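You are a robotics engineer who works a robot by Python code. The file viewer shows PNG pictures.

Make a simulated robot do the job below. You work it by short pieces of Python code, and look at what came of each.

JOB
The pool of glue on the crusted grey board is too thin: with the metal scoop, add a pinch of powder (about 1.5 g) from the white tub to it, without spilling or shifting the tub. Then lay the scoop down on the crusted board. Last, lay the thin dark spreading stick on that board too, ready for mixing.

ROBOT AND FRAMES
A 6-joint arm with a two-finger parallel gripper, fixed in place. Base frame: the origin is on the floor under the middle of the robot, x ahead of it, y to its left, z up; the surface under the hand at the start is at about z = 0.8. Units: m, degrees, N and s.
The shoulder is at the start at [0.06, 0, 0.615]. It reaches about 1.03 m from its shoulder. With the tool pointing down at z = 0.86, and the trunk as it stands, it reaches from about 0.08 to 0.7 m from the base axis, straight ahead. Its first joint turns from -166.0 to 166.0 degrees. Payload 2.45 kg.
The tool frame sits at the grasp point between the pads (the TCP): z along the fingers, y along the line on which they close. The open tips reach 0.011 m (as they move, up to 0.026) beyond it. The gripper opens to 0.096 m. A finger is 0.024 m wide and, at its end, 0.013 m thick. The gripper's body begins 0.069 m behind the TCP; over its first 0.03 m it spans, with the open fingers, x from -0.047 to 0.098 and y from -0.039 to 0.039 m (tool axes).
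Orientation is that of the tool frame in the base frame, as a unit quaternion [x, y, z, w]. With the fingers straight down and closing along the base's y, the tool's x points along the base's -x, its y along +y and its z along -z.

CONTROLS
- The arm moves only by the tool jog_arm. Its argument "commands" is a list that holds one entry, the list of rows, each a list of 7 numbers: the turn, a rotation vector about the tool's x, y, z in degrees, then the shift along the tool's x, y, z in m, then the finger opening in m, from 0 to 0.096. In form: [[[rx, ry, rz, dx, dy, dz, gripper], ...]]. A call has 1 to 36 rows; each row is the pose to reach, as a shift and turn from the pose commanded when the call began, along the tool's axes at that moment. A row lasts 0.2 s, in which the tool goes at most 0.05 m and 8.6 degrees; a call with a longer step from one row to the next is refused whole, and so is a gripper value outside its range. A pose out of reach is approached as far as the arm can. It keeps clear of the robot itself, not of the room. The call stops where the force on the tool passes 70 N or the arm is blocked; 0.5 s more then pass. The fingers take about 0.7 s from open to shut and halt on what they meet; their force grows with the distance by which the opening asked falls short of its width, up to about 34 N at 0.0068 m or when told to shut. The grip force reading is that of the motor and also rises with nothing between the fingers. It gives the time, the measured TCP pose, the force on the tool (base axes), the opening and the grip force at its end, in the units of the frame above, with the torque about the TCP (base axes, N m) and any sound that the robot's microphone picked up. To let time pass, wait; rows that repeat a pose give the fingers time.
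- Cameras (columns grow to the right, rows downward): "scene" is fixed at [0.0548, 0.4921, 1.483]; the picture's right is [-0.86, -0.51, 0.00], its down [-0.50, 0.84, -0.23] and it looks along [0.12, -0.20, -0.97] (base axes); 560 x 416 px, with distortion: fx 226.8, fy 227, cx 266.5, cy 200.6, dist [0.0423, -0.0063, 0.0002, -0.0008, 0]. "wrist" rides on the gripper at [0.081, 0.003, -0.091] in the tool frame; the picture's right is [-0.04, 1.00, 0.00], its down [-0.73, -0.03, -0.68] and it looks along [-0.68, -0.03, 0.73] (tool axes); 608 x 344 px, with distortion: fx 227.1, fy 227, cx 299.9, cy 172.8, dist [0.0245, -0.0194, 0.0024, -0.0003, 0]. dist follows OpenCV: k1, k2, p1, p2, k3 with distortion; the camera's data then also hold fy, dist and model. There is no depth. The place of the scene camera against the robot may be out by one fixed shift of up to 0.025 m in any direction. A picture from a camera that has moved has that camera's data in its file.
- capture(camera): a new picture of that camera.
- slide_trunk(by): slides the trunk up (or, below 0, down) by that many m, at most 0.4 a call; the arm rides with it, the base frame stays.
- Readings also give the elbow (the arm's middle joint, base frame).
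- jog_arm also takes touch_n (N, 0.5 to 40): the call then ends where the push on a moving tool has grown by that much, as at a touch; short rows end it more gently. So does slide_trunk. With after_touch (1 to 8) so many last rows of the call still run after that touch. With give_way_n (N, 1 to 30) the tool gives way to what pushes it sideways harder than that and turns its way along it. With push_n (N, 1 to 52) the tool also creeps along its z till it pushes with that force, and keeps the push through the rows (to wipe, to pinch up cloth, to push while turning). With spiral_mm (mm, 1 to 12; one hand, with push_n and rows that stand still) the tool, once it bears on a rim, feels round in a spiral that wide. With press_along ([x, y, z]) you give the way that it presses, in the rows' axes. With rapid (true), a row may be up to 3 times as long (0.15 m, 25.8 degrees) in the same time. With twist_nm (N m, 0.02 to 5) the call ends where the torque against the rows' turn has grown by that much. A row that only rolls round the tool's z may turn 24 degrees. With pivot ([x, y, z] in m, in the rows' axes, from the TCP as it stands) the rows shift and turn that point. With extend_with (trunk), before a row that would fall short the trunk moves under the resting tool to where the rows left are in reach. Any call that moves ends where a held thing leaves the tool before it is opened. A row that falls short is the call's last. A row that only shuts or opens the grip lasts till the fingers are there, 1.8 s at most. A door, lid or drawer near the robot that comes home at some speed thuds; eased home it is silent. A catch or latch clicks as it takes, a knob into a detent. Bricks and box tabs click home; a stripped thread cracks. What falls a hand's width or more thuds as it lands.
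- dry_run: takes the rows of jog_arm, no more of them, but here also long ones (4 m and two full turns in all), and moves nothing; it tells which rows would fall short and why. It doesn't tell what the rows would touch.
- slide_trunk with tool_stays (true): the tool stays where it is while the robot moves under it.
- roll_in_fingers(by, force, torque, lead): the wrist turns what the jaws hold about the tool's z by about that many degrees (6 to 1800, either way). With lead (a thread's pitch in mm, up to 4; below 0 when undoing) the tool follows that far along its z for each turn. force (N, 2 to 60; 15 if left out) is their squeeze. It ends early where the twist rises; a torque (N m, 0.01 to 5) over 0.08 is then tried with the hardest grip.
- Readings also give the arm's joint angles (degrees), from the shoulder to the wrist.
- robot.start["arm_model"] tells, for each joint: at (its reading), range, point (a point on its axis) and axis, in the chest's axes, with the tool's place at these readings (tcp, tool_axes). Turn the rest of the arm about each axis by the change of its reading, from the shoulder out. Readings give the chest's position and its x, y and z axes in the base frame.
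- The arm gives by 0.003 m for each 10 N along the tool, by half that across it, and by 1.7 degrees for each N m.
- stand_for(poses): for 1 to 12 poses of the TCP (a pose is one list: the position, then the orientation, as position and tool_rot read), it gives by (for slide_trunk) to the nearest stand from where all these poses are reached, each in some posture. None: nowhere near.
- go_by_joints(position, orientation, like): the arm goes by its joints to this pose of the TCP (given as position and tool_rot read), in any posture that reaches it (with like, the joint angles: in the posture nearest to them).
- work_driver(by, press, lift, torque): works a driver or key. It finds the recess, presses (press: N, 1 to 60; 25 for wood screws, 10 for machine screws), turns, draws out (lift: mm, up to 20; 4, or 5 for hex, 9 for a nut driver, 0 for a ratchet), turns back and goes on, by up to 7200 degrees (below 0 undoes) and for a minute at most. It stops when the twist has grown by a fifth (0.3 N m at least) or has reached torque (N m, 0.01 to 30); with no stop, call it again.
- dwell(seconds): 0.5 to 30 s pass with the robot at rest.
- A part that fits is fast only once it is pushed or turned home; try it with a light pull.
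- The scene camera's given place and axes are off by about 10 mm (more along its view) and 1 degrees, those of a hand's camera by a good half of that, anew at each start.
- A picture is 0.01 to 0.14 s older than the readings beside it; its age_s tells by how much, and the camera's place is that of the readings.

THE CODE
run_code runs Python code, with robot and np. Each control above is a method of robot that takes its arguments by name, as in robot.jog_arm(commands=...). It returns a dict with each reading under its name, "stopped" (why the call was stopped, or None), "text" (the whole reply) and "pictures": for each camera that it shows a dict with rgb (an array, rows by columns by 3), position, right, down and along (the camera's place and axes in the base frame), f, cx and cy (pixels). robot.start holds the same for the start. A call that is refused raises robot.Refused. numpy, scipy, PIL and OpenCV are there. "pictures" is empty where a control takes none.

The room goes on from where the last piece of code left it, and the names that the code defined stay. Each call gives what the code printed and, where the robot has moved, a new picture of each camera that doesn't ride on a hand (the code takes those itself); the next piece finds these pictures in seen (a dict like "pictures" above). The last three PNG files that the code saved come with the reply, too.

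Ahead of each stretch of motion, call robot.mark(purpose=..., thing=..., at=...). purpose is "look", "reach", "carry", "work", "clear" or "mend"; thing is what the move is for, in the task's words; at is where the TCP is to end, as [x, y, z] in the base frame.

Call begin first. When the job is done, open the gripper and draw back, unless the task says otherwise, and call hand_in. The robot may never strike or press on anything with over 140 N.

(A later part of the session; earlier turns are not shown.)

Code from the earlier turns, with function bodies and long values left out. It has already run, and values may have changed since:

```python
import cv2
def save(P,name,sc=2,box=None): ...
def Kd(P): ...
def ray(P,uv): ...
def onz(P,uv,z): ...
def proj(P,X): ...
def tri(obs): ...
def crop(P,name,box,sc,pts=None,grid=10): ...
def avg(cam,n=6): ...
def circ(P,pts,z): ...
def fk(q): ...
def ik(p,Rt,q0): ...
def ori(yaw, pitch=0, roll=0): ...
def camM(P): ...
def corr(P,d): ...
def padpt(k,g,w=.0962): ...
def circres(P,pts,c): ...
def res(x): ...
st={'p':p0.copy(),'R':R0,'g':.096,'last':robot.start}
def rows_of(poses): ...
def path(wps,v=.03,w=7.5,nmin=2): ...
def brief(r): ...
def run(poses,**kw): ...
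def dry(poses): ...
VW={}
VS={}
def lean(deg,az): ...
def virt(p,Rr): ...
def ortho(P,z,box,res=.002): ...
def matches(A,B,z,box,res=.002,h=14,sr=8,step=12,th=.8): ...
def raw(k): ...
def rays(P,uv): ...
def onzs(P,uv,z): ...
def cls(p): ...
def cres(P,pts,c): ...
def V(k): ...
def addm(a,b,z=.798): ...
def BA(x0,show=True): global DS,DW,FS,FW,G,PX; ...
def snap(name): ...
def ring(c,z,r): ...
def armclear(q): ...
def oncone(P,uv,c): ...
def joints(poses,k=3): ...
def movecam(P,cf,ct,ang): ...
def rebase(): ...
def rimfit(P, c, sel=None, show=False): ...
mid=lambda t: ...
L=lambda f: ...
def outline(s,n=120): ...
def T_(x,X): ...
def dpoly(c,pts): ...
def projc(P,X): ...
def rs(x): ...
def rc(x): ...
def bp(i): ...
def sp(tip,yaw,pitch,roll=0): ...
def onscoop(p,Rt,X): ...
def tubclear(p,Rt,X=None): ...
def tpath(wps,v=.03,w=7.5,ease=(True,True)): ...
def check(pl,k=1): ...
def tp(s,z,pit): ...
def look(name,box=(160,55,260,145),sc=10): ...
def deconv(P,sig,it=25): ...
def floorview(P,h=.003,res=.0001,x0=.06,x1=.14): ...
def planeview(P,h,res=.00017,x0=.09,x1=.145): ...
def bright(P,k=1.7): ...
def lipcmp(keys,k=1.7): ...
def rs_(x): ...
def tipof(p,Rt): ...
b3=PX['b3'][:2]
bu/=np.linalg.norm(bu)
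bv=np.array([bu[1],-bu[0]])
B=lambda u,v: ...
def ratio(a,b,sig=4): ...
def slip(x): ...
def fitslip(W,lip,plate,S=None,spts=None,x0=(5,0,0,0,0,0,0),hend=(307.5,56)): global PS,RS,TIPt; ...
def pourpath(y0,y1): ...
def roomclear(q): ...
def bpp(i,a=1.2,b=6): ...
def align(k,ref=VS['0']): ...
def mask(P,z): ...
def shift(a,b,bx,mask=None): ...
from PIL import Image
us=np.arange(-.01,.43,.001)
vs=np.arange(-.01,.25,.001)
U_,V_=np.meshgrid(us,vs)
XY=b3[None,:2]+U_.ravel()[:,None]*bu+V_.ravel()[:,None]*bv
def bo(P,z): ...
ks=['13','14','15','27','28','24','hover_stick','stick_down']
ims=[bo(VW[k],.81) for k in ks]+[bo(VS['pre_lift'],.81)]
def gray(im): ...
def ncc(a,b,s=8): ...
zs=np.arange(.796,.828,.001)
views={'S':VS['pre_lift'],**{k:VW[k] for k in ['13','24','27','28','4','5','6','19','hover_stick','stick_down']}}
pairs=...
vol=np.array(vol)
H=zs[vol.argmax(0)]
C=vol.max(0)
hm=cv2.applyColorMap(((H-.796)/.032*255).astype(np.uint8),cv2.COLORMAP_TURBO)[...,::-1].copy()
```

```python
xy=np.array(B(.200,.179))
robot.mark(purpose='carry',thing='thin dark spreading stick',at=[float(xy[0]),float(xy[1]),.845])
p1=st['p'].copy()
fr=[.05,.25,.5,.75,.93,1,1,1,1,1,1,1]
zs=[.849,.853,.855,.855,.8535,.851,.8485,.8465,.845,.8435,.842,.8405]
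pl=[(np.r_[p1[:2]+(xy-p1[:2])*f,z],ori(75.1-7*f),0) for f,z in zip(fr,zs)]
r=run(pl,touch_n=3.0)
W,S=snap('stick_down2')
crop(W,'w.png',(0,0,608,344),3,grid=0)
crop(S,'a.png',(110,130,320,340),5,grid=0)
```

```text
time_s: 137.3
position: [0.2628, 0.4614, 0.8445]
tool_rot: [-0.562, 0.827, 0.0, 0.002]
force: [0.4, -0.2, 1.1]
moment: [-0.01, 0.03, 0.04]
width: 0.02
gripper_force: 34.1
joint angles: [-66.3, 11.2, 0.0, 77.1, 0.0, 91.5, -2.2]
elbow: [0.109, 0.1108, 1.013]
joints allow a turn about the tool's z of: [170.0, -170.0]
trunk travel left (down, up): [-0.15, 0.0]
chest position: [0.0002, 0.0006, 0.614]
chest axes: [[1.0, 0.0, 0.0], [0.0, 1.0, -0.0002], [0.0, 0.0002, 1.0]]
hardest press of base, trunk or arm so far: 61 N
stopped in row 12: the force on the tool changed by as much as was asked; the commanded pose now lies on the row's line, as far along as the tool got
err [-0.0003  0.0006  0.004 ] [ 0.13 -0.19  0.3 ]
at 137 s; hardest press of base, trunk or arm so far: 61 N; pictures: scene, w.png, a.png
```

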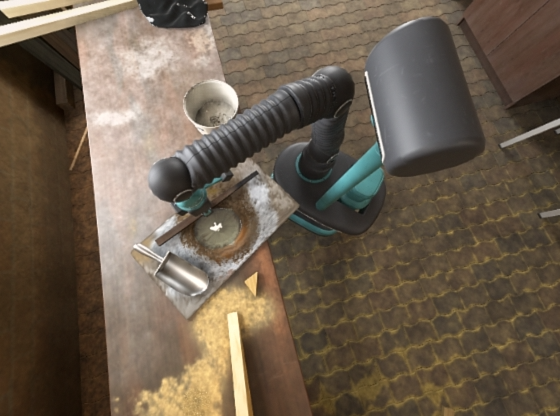

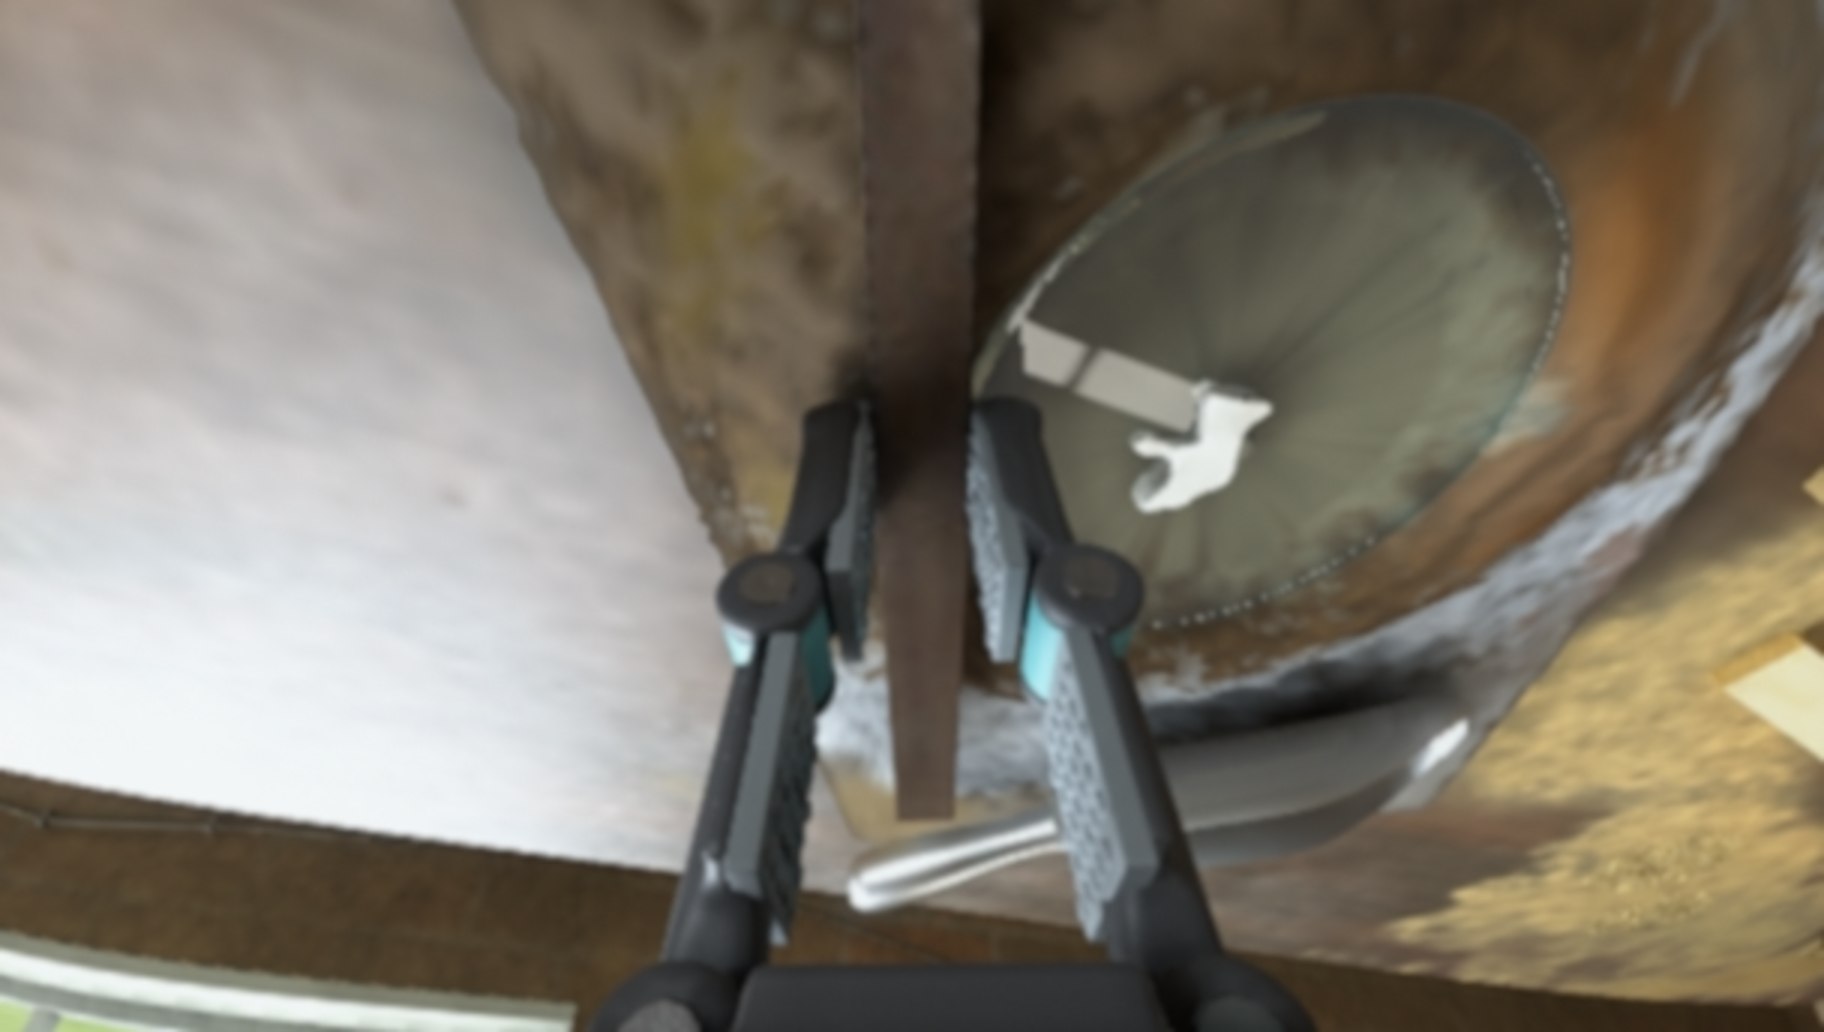

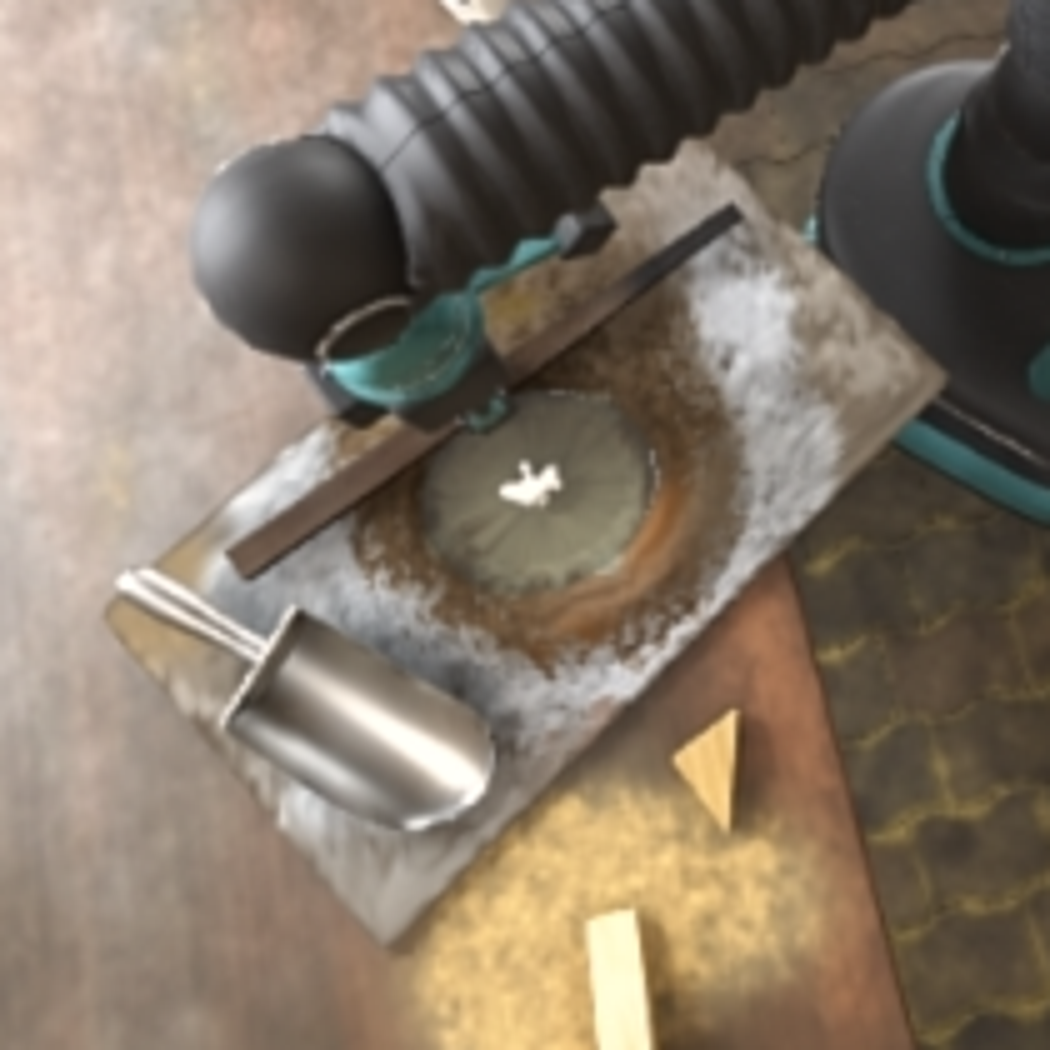

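```python
p1=st['p'].copy();R1=st['R']
end=np.array([p1[0]+.0,p1[1]-.0,.975])
robot.mark(purpose='clear',thing='thin dark spreading stick',at=[float(x) for x in end])
pl=[(p1,R1,.030),(p1,R1,.038),(p1,R1,.042),(p1+[0,0,.002],R1,.046)]
for dz,g in zip([.010,.028,.052,.080,.105,.122,.130],[.052,.06,.07,.08,.088,.09,.09]): pl.append((p1+[0,0,dz],R1,g))
t=robot.dry_run(commands=[rows_of(pl)])['text'];print(t)
if 'every row' in t:
    r=run(pl)
    W,S=snap('released')
    crop(W,'w.png',(0,0,608,344),3,grid=0)
    crop(S,'a.png',(90,60,320,340),4,grid=0)
    Image.fromarray(np.hstack([VS['0']['rgb'],S['rgb']])).resize((2016,749),Image.LANCZOS).save('s.png')
```

```text
every row is in reach
time_s: 141.0
position: [0.2627, 0.4609, 0.9747]
tool_rot: [-0.563, 0.827, -0.003, 0.002]
force: [0.8, -0.1, -0.5]
moment: [-0.03, 0.01, 0.0]
width: 0.0904
gripper_force: 0.0
joint angles: [-66.5, 19.0, 0.0, 45.7, -0.5, 115.3, -2.2]
elbow: [0.1285, 0.1589, 0.9966]
joints allow a turn about the tool's z of: [170.0, -170.0]
trunk travel left (down, up): [-0.15, 0.0]
chest position: [0.0002, 0.0007, 0.614]
chest axes: [[1.0, 0.0, 0.0], [0.0, 1.0, -0.0003], [0.0, 0.0003, 1.0]]
hardest press of base, trunk or arm so far: 61 N
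err [-0.0001 -0.0005  0.0002] [-0.28 -0.19  0.09]
at 141 s; hardest press of base, trunk or arm so far: 61 N; pictures: scene, w.png, a.png
```

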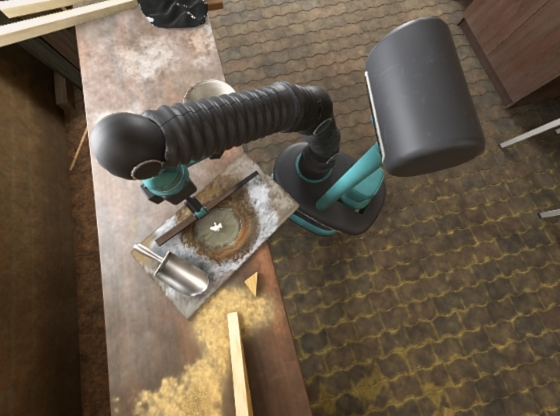

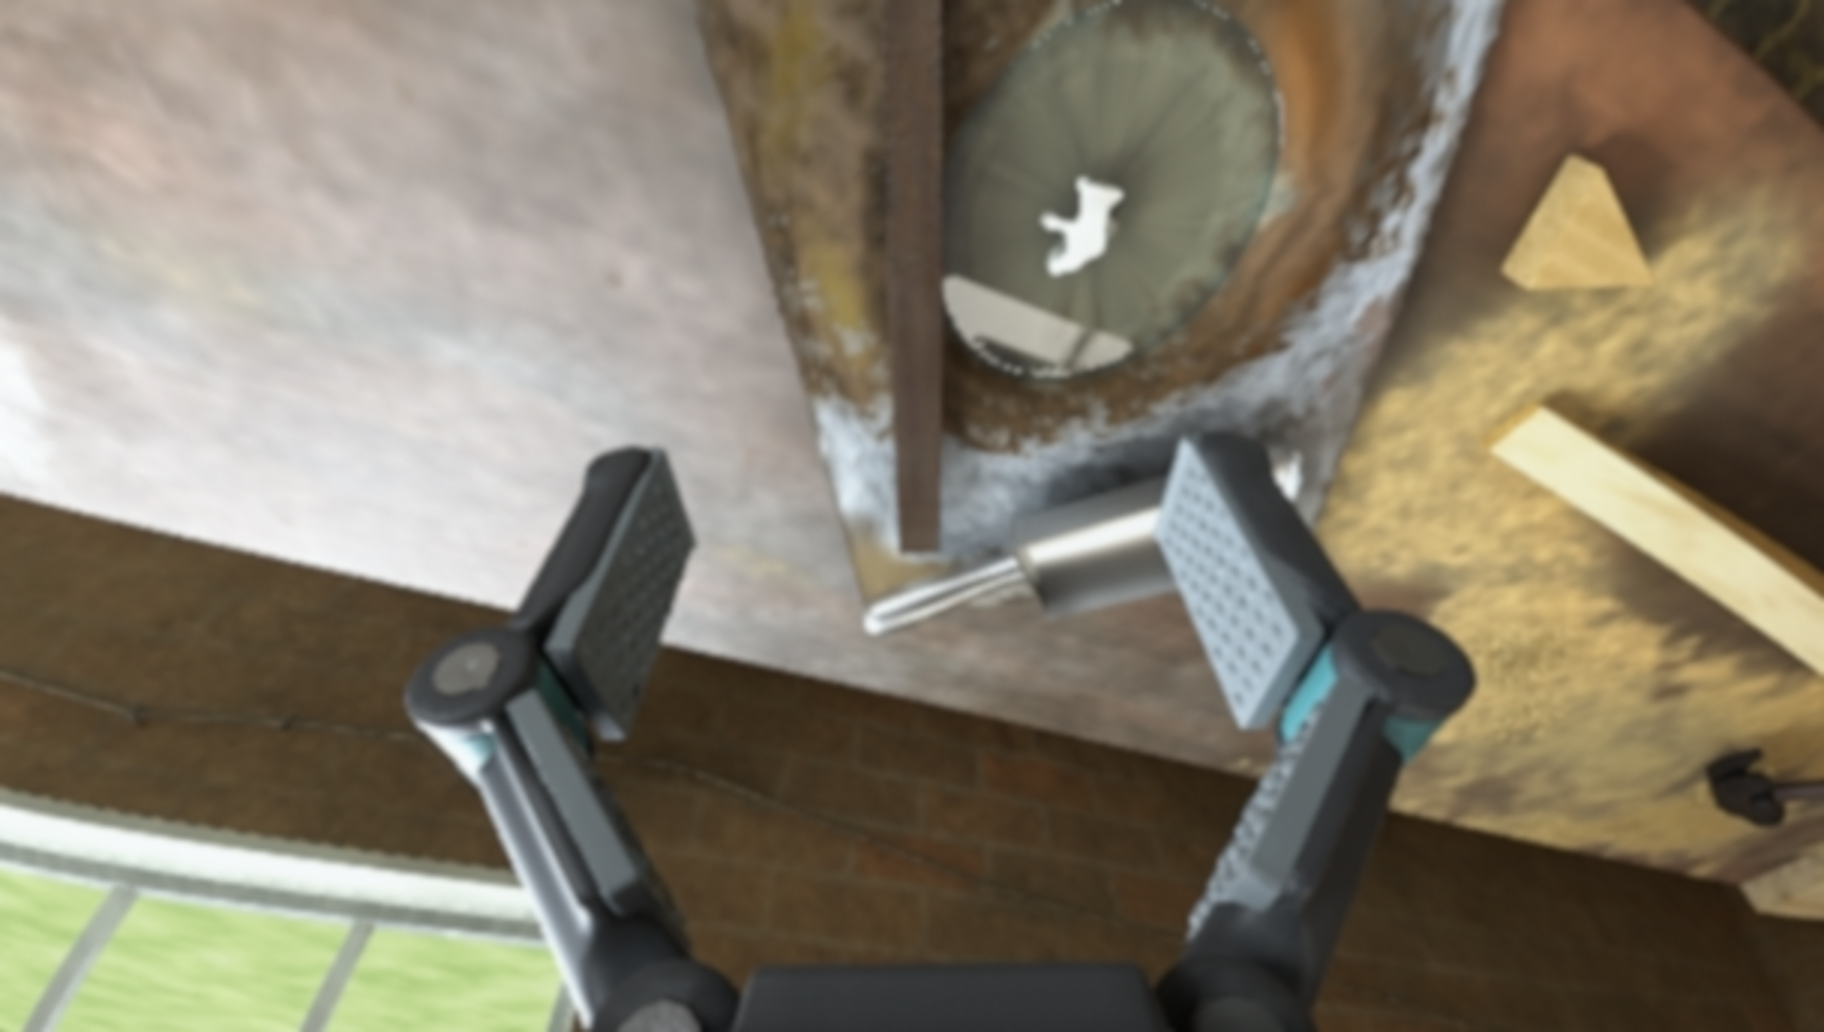

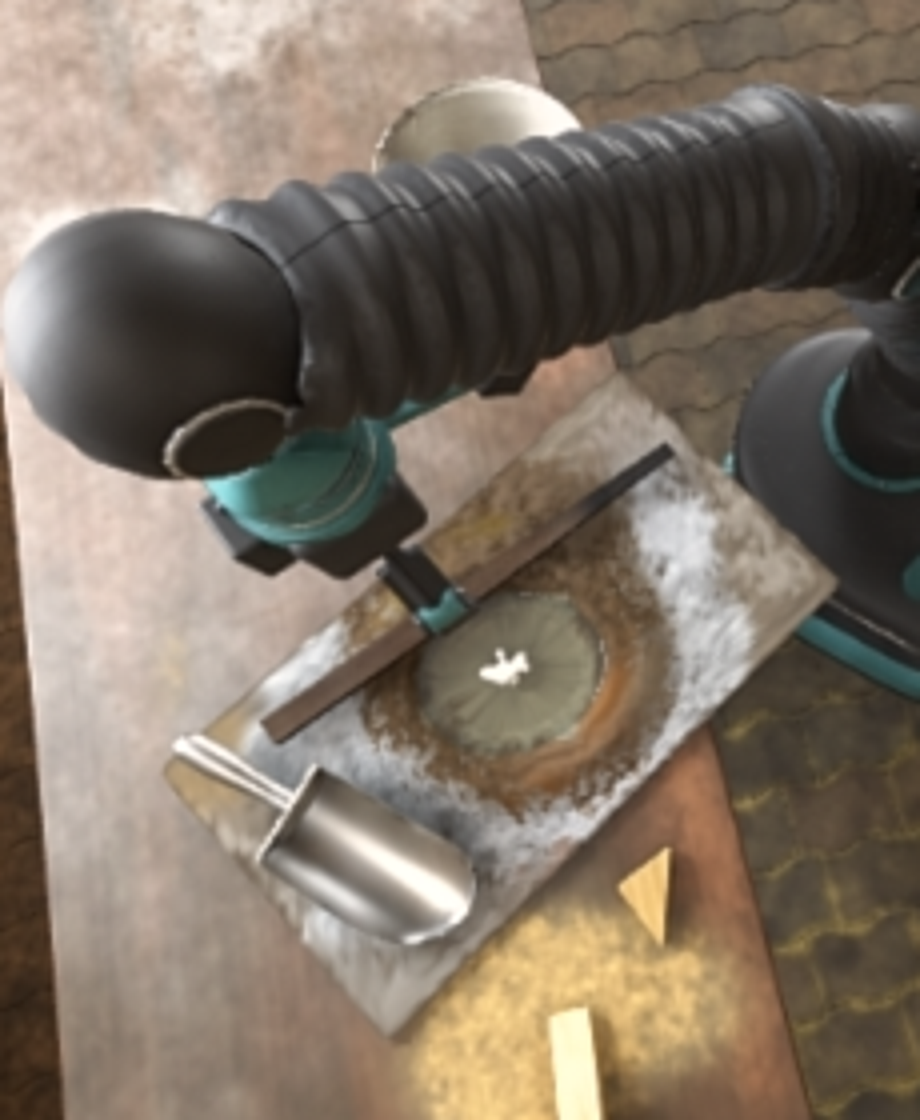

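```python
W2,S2=snap('final')
print('change since release',np.abs(cv2.GaussianBlur(S2['rgb'].astype(np.float32)-S['rgb'].astype(np.float32),(0,0),1.5))[150:320,130:300].max())
Image.fromarray(np.hstack([VS['0']['rgb'][:,:340],VS['stick_down2']['rgb'][:,:340],S2['rgb'][:,:340]])).resize((2040,832),Image.LANCZOS).save('cmp.png')
```

```text
change since release 0.65347695
at 141 s; hardest press of base, trunk or arm so far: 61 N; pictures: none, as the robot has not moved
```

```python
Image.fromarray(np.hstack([VS['0']['rgb'][:,:340],VS['stick_down2']['rgb'][:,:340],S2['rgb'][:,:340]])).resize((1785,728),Image.LANCZOS).save('a.png')
```

```text
at 141 s; hardest press of base, trunk or arm so far: 61 N; pictures: a.png
```

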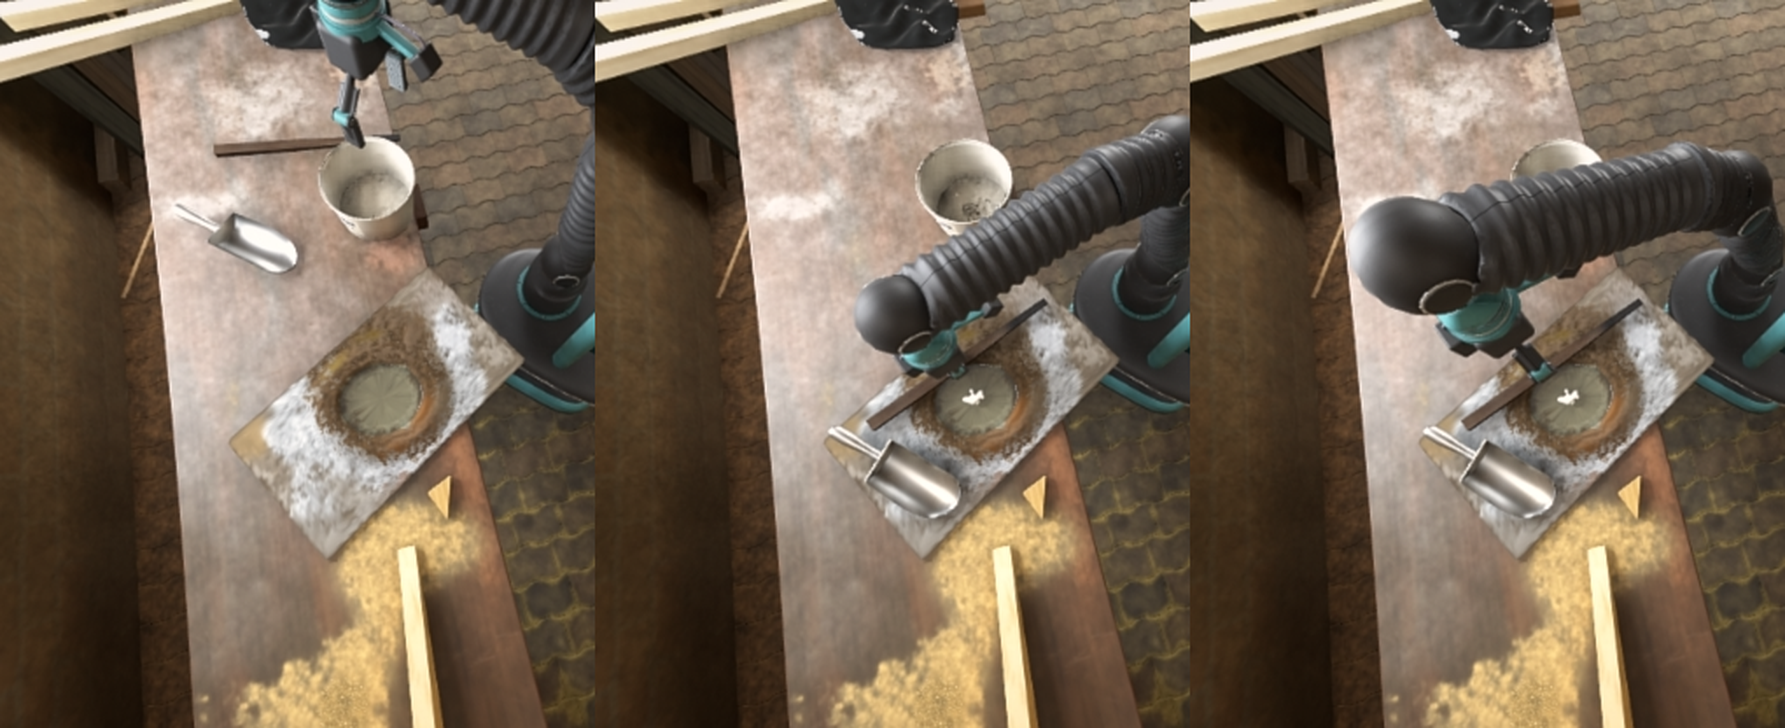

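Request:
hand_in()

```text
Handed in.
```

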